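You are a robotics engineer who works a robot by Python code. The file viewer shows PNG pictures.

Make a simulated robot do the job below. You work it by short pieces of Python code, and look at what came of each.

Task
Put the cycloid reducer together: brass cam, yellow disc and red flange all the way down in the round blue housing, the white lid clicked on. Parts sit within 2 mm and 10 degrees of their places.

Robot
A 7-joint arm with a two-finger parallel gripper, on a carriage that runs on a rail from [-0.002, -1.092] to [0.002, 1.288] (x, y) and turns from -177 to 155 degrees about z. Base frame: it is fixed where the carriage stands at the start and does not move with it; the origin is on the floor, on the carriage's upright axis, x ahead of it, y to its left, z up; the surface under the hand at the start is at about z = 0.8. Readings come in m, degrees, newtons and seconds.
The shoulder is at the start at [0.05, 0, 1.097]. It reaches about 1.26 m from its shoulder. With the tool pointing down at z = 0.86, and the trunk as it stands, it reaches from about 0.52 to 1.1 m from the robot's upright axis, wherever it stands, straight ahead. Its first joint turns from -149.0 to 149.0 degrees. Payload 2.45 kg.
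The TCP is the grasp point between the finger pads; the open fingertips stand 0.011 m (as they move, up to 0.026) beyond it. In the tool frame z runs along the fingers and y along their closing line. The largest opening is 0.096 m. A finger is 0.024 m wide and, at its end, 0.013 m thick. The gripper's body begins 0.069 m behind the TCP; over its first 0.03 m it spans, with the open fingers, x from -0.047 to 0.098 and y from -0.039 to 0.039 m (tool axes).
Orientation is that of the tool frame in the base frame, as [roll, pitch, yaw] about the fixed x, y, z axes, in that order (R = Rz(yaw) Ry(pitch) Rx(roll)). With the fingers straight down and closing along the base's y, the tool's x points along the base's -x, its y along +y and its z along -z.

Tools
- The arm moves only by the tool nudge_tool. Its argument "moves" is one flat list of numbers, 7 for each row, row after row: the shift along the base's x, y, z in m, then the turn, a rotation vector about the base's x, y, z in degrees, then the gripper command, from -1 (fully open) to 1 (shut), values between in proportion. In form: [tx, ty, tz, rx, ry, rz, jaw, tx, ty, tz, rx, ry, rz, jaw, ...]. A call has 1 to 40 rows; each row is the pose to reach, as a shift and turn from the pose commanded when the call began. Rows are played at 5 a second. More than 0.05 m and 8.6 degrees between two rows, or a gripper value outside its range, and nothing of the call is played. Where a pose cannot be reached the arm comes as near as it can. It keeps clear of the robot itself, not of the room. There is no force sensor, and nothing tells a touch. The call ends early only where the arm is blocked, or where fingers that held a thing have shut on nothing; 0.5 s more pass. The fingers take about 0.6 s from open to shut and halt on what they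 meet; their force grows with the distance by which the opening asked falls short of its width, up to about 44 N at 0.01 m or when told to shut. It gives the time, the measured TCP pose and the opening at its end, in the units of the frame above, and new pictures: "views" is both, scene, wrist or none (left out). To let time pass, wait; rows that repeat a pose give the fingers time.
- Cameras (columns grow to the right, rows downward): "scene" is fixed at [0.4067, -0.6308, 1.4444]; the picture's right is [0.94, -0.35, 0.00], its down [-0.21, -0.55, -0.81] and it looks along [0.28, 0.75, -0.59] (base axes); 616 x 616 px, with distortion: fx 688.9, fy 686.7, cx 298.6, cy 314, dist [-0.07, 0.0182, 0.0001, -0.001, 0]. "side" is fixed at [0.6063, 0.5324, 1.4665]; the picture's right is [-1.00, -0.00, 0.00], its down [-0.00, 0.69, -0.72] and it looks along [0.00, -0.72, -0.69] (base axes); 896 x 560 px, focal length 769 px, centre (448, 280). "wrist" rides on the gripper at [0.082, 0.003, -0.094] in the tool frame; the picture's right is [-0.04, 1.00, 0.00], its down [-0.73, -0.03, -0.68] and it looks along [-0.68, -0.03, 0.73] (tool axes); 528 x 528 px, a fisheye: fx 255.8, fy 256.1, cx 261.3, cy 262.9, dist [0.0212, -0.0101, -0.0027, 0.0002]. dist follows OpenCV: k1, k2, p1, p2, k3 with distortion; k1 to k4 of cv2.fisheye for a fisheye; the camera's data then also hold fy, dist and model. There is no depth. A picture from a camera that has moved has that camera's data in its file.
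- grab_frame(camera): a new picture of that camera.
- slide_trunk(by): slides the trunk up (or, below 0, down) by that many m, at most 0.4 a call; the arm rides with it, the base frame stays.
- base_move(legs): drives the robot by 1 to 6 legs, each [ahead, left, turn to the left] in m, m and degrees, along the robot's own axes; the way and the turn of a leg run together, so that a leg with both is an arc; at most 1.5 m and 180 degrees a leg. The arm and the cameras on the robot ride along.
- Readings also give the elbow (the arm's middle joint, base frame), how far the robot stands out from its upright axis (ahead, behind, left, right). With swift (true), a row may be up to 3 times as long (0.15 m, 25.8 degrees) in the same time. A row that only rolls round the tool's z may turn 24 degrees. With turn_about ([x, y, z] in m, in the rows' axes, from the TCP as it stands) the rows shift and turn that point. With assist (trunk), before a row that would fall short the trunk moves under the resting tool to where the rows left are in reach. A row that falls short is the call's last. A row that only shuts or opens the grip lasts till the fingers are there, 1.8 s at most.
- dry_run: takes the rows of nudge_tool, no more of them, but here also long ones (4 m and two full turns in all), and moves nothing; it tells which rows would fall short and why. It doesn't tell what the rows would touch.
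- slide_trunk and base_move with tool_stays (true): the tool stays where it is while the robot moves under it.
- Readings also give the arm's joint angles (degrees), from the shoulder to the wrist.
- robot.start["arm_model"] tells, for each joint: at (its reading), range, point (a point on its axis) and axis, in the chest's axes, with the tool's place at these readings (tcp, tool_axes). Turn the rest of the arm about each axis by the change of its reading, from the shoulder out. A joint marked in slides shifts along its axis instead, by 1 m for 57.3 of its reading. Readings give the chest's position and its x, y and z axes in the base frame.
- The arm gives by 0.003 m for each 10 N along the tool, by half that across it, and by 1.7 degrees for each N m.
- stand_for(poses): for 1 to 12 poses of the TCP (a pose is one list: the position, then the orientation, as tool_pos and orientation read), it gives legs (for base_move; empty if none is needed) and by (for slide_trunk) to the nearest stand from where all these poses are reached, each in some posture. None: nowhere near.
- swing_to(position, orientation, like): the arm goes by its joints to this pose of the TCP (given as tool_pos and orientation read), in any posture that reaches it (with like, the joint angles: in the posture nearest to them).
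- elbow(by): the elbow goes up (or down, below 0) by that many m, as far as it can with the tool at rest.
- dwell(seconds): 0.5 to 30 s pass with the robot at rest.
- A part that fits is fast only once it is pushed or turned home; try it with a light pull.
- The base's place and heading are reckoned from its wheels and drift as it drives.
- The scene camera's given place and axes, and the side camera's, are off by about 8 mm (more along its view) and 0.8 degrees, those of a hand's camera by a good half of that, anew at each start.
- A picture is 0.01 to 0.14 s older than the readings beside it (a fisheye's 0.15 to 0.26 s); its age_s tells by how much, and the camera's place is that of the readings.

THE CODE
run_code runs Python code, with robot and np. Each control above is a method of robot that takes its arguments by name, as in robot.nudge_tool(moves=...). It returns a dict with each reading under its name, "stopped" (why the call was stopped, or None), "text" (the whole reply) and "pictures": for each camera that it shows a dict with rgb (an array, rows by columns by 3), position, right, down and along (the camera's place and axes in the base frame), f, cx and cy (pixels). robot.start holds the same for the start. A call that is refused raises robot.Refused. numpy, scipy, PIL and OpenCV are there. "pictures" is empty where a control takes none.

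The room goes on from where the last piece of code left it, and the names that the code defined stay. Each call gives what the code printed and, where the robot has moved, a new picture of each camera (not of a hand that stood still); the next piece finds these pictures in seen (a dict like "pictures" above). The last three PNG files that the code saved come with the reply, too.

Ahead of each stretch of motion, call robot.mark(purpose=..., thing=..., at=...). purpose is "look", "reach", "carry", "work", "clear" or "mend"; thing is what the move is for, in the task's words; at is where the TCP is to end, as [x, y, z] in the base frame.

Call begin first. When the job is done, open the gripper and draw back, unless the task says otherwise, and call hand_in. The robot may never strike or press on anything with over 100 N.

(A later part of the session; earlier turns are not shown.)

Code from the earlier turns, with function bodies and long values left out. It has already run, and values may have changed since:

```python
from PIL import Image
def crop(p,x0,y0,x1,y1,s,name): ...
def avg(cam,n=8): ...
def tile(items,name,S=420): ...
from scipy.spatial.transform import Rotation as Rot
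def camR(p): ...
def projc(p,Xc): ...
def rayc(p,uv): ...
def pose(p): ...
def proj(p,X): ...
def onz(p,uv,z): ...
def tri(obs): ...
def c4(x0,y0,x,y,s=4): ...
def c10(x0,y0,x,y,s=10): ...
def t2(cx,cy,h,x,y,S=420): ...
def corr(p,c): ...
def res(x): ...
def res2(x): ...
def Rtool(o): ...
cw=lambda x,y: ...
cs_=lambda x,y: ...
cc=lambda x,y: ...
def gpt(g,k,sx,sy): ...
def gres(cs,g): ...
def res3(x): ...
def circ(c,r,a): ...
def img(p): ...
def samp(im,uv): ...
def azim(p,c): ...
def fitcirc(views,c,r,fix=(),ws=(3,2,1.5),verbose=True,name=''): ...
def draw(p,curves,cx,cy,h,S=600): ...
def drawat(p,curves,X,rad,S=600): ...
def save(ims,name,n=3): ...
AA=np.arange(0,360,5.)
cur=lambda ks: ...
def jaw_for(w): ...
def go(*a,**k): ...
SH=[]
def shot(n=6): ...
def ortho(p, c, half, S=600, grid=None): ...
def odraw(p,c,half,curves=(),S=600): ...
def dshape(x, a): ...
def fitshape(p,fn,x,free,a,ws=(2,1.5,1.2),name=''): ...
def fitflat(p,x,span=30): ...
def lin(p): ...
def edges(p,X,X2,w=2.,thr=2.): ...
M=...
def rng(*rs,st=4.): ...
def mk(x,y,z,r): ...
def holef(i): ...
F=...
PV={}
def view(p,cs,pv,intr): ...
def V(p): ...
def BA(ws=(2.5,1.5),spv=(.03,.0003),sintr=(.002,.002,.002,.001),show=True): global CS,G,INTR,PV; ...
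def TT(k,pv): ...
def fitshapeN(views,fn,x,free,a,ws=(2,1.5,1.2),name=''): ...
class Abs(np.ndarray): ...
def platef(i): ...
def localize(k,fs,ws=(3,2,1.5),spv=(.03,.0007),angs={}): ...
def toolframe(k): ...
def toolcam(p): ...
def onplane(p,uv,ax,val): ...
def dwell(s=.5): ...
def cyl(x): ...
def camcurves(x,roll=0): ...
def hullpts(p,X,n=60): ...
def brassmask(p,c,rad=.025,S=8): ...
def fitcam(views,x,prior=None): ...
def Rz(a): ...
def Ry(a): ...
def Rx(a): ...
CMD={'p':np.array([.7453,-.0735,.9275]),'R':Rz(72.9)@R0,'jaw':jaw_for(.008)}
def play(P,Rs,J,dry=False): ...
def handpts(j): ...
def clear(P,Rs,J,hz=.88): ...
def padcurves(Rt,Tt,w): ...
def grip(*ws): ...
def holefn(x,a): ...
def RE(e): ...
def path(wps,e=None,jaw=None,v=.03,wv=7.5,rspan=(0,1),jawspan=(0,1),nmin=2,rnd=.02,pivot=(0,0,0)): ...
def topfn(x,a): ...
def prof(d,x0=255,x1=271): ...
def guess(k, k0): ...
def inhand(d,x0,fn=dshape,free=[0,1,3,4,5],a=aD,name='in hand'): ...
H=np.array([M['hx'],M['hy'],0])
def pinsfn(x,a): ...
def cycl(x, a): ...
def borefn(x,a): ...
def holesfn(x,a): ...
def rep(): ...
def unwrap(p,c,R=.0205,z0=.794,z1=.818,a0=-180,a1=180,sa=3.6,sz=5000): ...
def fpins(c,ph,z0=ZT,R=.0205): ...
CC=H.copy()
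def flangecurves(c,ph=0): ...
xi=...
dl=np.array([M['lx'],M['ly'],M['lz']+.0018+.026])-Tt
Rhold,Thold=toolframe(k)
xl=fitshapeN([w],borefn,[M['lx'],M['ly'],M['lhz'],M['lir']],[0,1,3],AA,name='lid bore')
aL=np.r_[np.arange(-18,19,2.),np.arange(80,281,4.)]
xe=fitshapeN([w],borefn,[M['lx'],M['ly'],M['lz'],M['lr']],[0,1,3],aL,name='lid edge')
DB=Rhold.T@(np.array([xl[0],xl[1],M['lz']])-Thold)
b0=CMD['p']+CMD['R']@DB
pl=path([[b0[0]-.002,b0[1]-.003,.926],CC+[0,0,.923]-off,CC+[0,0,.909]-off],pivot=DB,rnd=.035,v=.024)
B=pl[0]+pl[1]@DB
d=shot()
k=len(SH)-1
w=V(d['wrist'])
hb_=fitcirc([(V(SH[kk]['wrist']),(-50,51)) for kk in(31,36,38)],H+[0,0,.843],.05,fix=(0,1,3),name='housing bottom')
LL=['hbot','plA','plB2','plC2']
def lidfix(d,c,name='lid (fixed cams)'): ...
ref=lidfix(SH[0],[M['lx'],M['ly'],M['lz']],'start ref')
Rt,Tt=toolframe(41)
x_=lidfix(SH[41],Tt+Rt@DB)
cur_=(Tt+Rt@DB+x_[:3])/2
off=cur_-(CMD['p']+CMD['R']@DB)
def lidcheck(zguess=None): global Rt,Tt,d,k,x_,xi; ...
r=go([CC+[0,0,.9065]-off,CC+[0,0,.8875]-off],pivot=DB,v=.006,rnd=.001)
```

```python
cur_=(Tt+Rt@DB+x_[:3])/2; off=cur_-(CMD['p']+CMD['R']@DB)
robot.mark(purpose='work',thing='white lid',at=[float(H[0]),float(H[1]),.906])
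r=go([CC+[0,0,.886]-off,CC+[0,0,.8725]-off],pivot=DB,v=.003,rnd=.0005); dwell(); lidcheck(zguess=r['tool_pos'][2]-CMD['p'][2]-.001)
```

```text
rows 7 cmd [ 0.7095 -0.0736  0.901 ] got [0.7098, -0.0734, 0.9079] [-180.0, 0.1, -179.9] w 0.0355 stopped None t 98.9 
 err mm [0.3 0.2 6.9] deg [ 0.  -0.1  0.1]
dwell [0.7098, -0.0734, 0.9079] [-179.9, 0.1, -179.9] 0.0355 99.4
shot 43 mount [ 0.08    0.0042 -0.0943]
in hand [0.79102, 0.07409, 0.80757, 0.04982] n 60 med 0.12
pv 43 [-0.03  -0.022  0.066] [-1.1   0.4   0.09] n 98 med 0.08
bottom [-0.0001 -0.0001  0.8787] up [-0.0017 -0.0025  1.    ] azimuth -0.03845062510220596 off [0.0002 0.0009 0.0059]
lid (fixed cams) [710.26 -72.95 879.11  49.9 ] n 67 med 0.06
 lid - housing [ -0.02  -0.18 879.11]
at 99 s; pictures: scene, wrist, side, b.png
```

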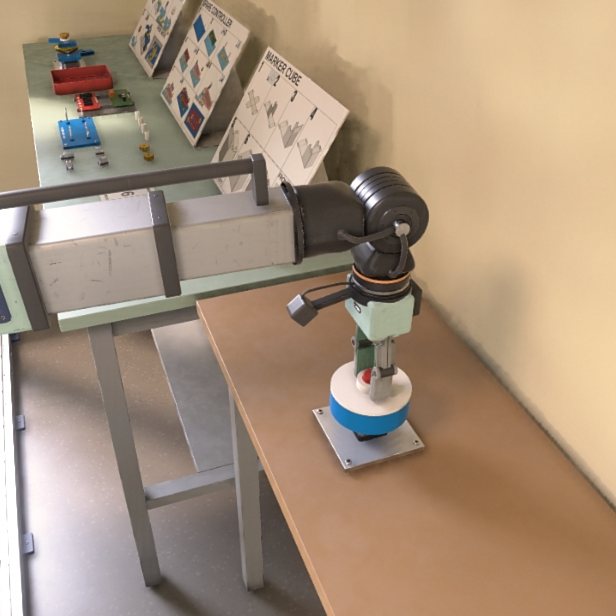

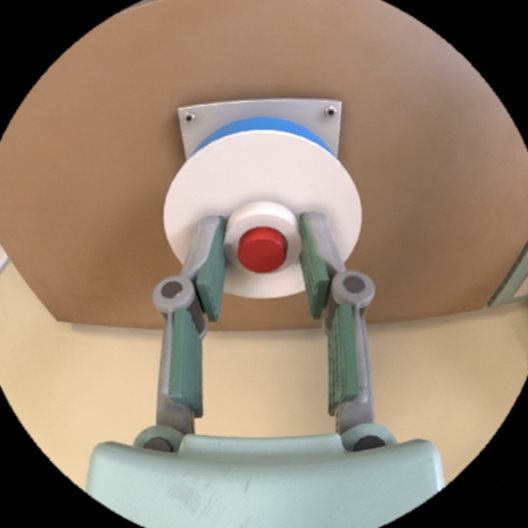

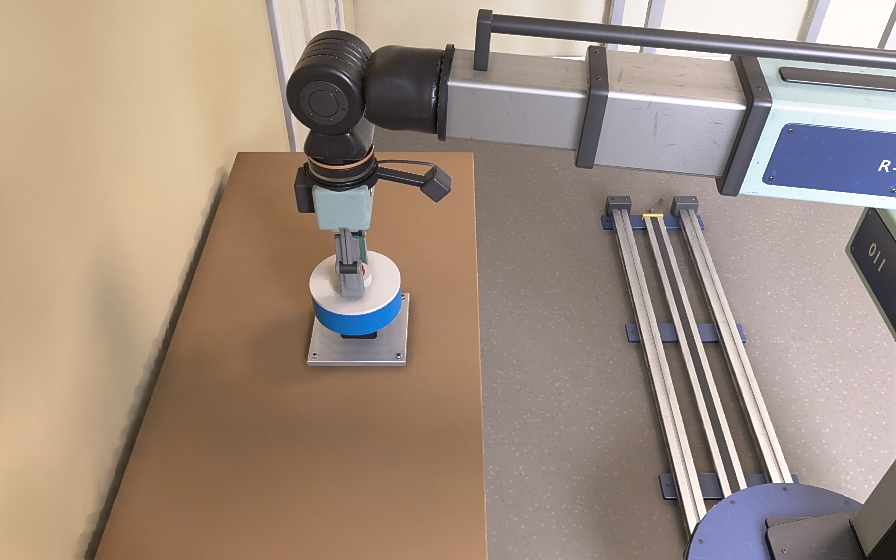

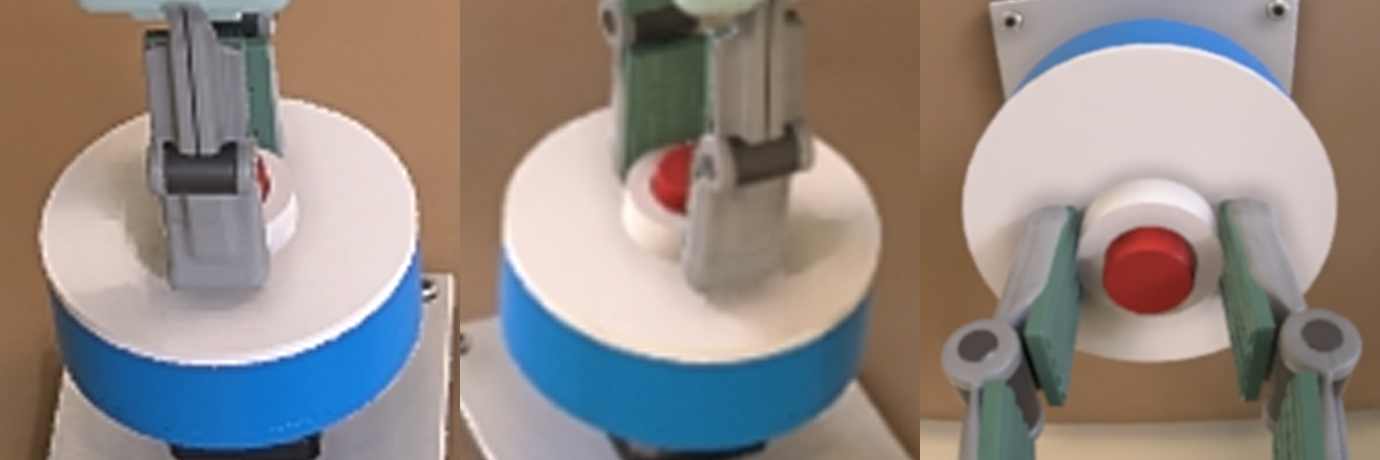

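```python
p=CMD['p'].copy()
r=go([p+[0,0,-.004]],v=.003); dwell(); lidcheck(zguess=.0035); zpress=x_[2]; zhand=Tt[2]
Image.open('b.png').save('a.png')
r=go([[p[0],p[1],zhand+.0004+.0022]],v=.004); dwell(); lidcheck(zguess=-(CMD['p'][2]-(p[2]-.004))+.0005); print('lid rose by mm',(x_[2]-zpress)*1000,'hand short of its aim by mm',(CMD['p'][2]-.0004-Tt[2])*1000)
```

```text
rows 2 cmd [ 0.7095 -0.0736  0.897 ] got [0.7098, -0.0734, 0.9079] [-180.0, 0.2, -179.9] w 0.0355 stopped None t 100.0 
 err mm [ 0.3  0.2 10.9] deg [ 0.  -0.2  0.1]
dwell [0.7098, -0.0734, 0.9079] [-180.0, 0.2, -179.9] 0.0355 100.5
shot 44 mount [ 0.0801  0.0043 -0.0943]
in hand [0.79082, 0.07408, 0.80761, 0.04982] n 68 med 0.26
pv 44 [-0.063  0.029  0.084] [-1.01  0.44  0.14] n 97 med 0.1
bottom [-0.0001 -0.0001  0.8787] up [-0.0022 -0.0022  1.    ] azimuth -0.02348168351010573 off [0.0002 0.0009 0.0099]
lid (fixed cams) [710.26 -72.93 879.12  49.9 ] n 67 med 0.07
 lid - housing [ -0.01  -0.17 879.12]
rows 5 cmd [ 0.7095 -0.0736  0.9094] got [0.7099, -0.0734, 0.9079] [-180.0, 0.0, 180.0] w 0.0355 stopped None t 101.6 
 err mm [ 0.4  0.2 -1.5] deg [0. 0. 0.]
dwell [0.7099, -0.0734, 0.908] [-180.0, 0.0, 180.0] 0.0355 102.1
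shot 45 mount [ 0.0817  0.0045 -0.0951]
in hand [0.79113, 0.07409, 0.8076, 0.04982] n 55 med 0.13
pv 45 [-0.125 -0.083  0.068] [ 0.54  0.14 -0.58] n 97 med 0.1
bottom [-0.0002 -0.      0.8788] up [-0.0003 -0.002   1.    ] azimuth -0.07082995748287313 off [ 0.0002  0.001  -0.0024]
lid (fixed cams) [710.26 -72.95 879.11  49.9 ] n 67 med 0.07
 lid - housing [ -0.01  -0.19 879.11]
lid rose by mm -0.013937019648357918 hand short of its aim by mm 2.035223289046484
at 102 s; pictures: scene, wrist, side, a.png, b.png
```

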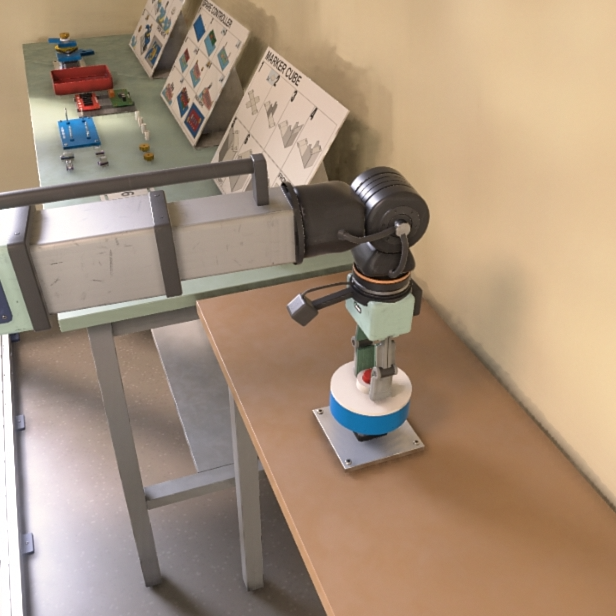

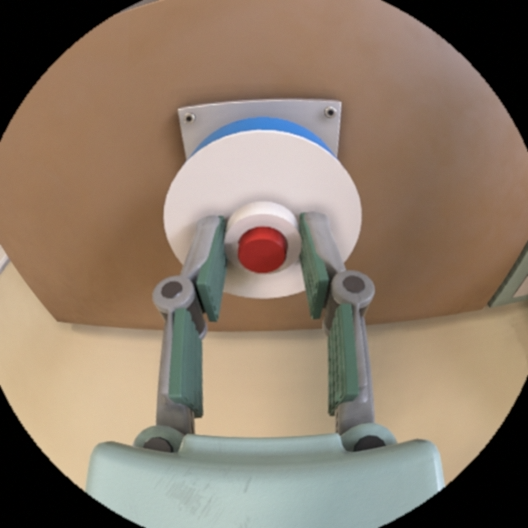

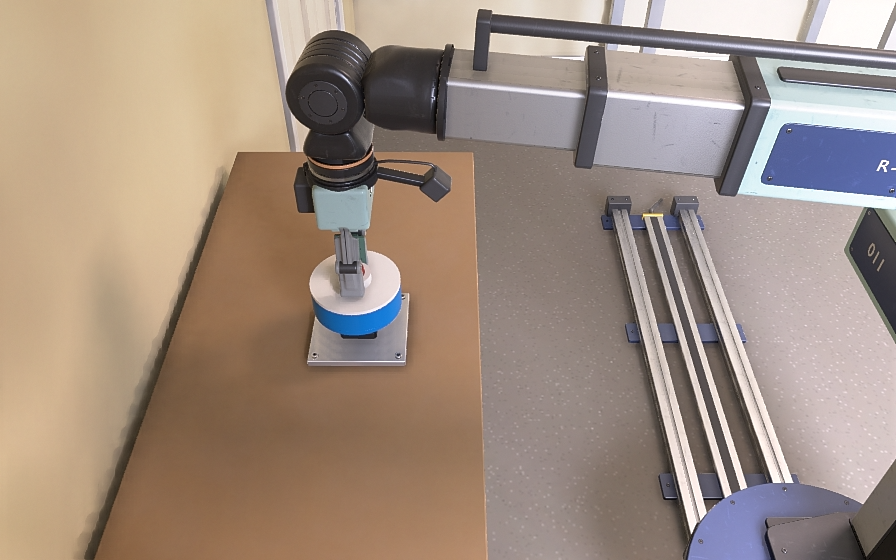

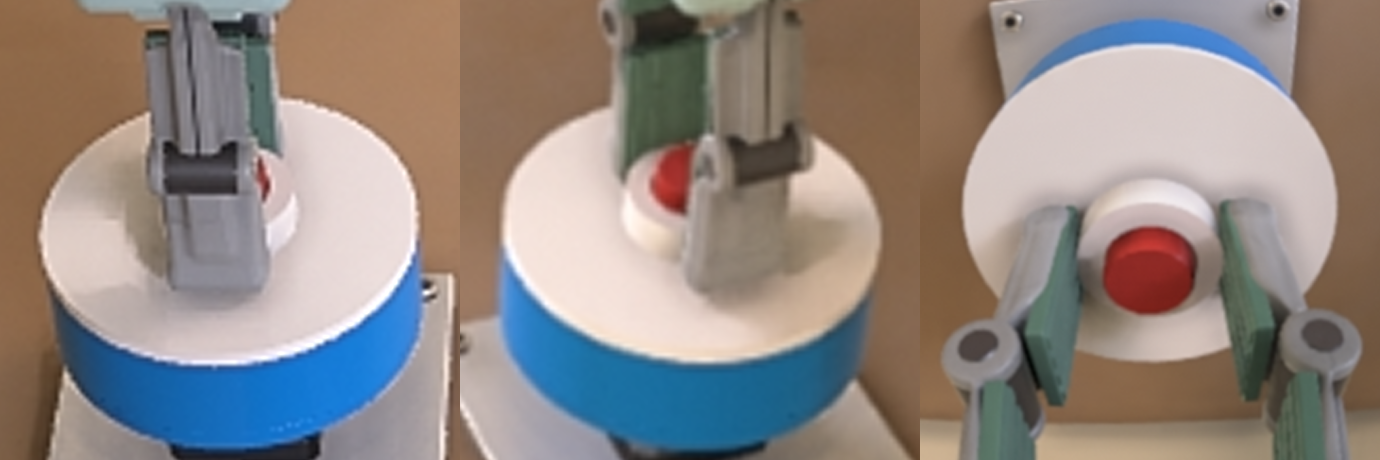

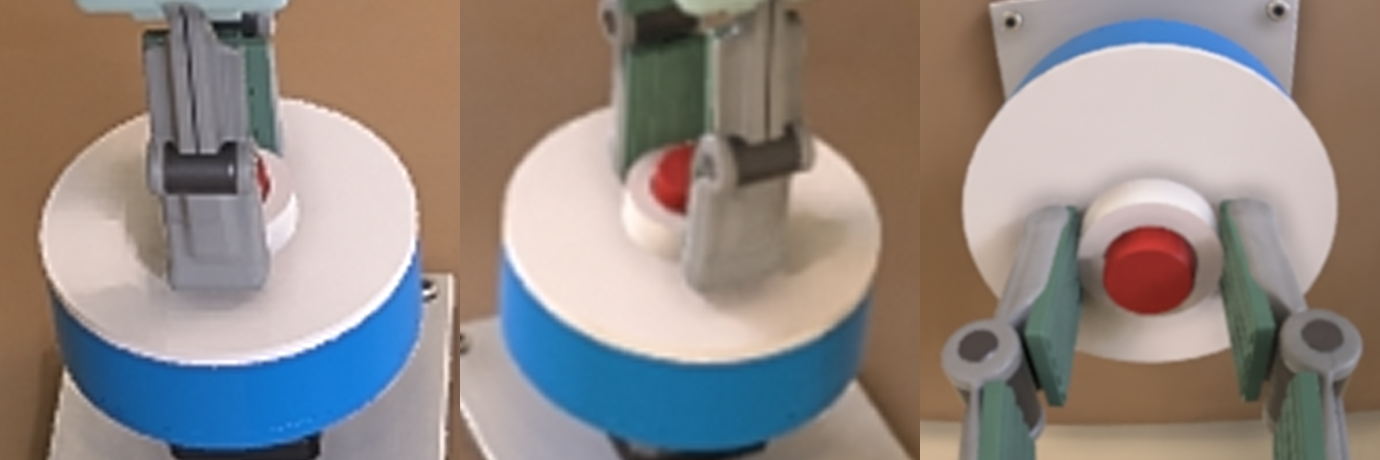

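```python
p=CMD['p'].copy()
robot.mark(purpose='clear',thing='white lid',at=[float(p[0]),float(p[1]),1.03])
r=grip(.05)
r=go([[p[0],p[1],1.03]],jaw=-1.,jawspan=(0,.7),v=.03); d=shot()
x_=lidfix(d,H+[0,0,.879]); print(np.round((x_[:3]-H)*1000,2))
vs2=[V(d['side']),V(d['scene'])]
fitcirc([(v,(90,271)) for v in vs2],H+[0,0,.8965],.0103,fix=(3,),name='flange top',ws=(1.5,1.2))
save([drawat(v,[],H+[0,0,.865],.075,600) for v in vs2],'a.png')
```

```text
rows 1 cmd [ 0.7095 -0.0736  0.9094] got [0.7098, -0.072, 0.9105] [-180.0, 0.0, 180.0] w 0.0501 stopped None t 102.7 
 err mm [0.3 1.6 1.1] deg [0. 0. 0.]
rows 6 cmd [ 0.7095 -0.0736  1.03  ] got [0.709, -0.0733, 1.0319] [-180.0, 0.0, 180.0] w 0.0956 stopped None t 104.4 
 err mm [-0.5  0.3  1.9] deg [0. 0. 0.]
shot 46 mount [ 0.081   0.0044 -0.0945]
lid (fixed cams) [710.25 -72.95 879.12  49.9 ] n 68 med 0.07
[ -0.02  -0.19 879.12]
flange top [710.47 -73.11 896.72  10.3 ] n 92 med 0.1
at 104 s; pictures: scene, wrist, side, a.png
```

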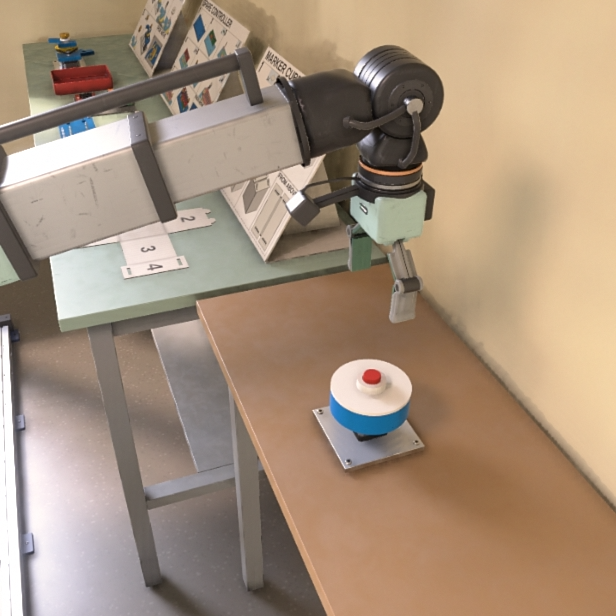

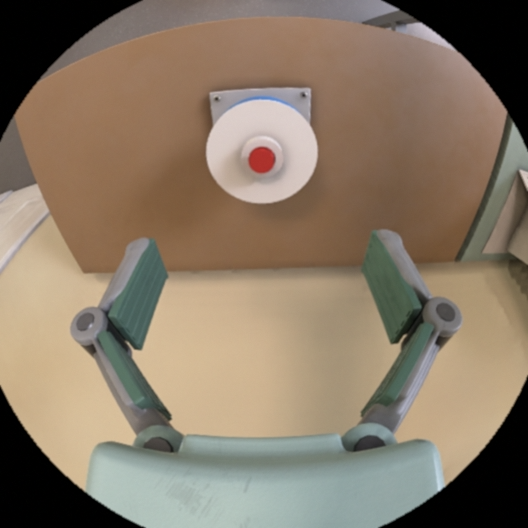

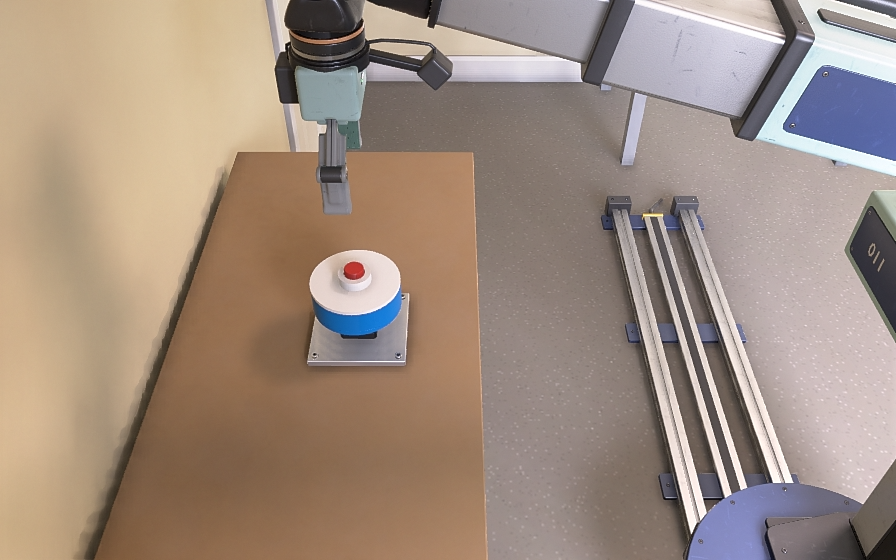

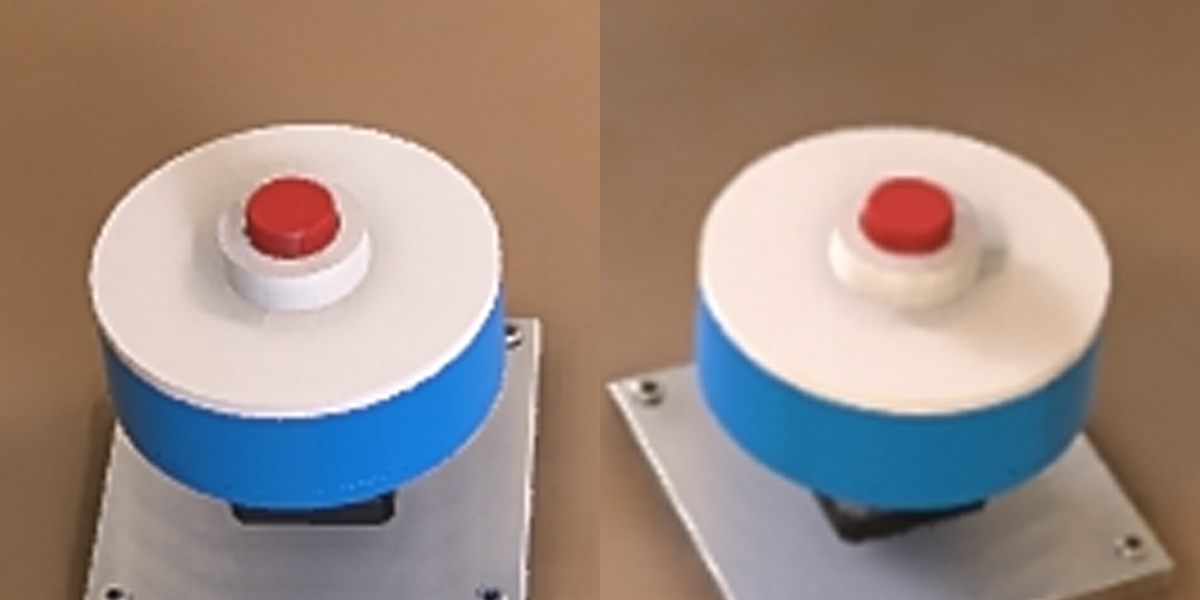

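Request:
hand_in()

```text
Handed in.
```

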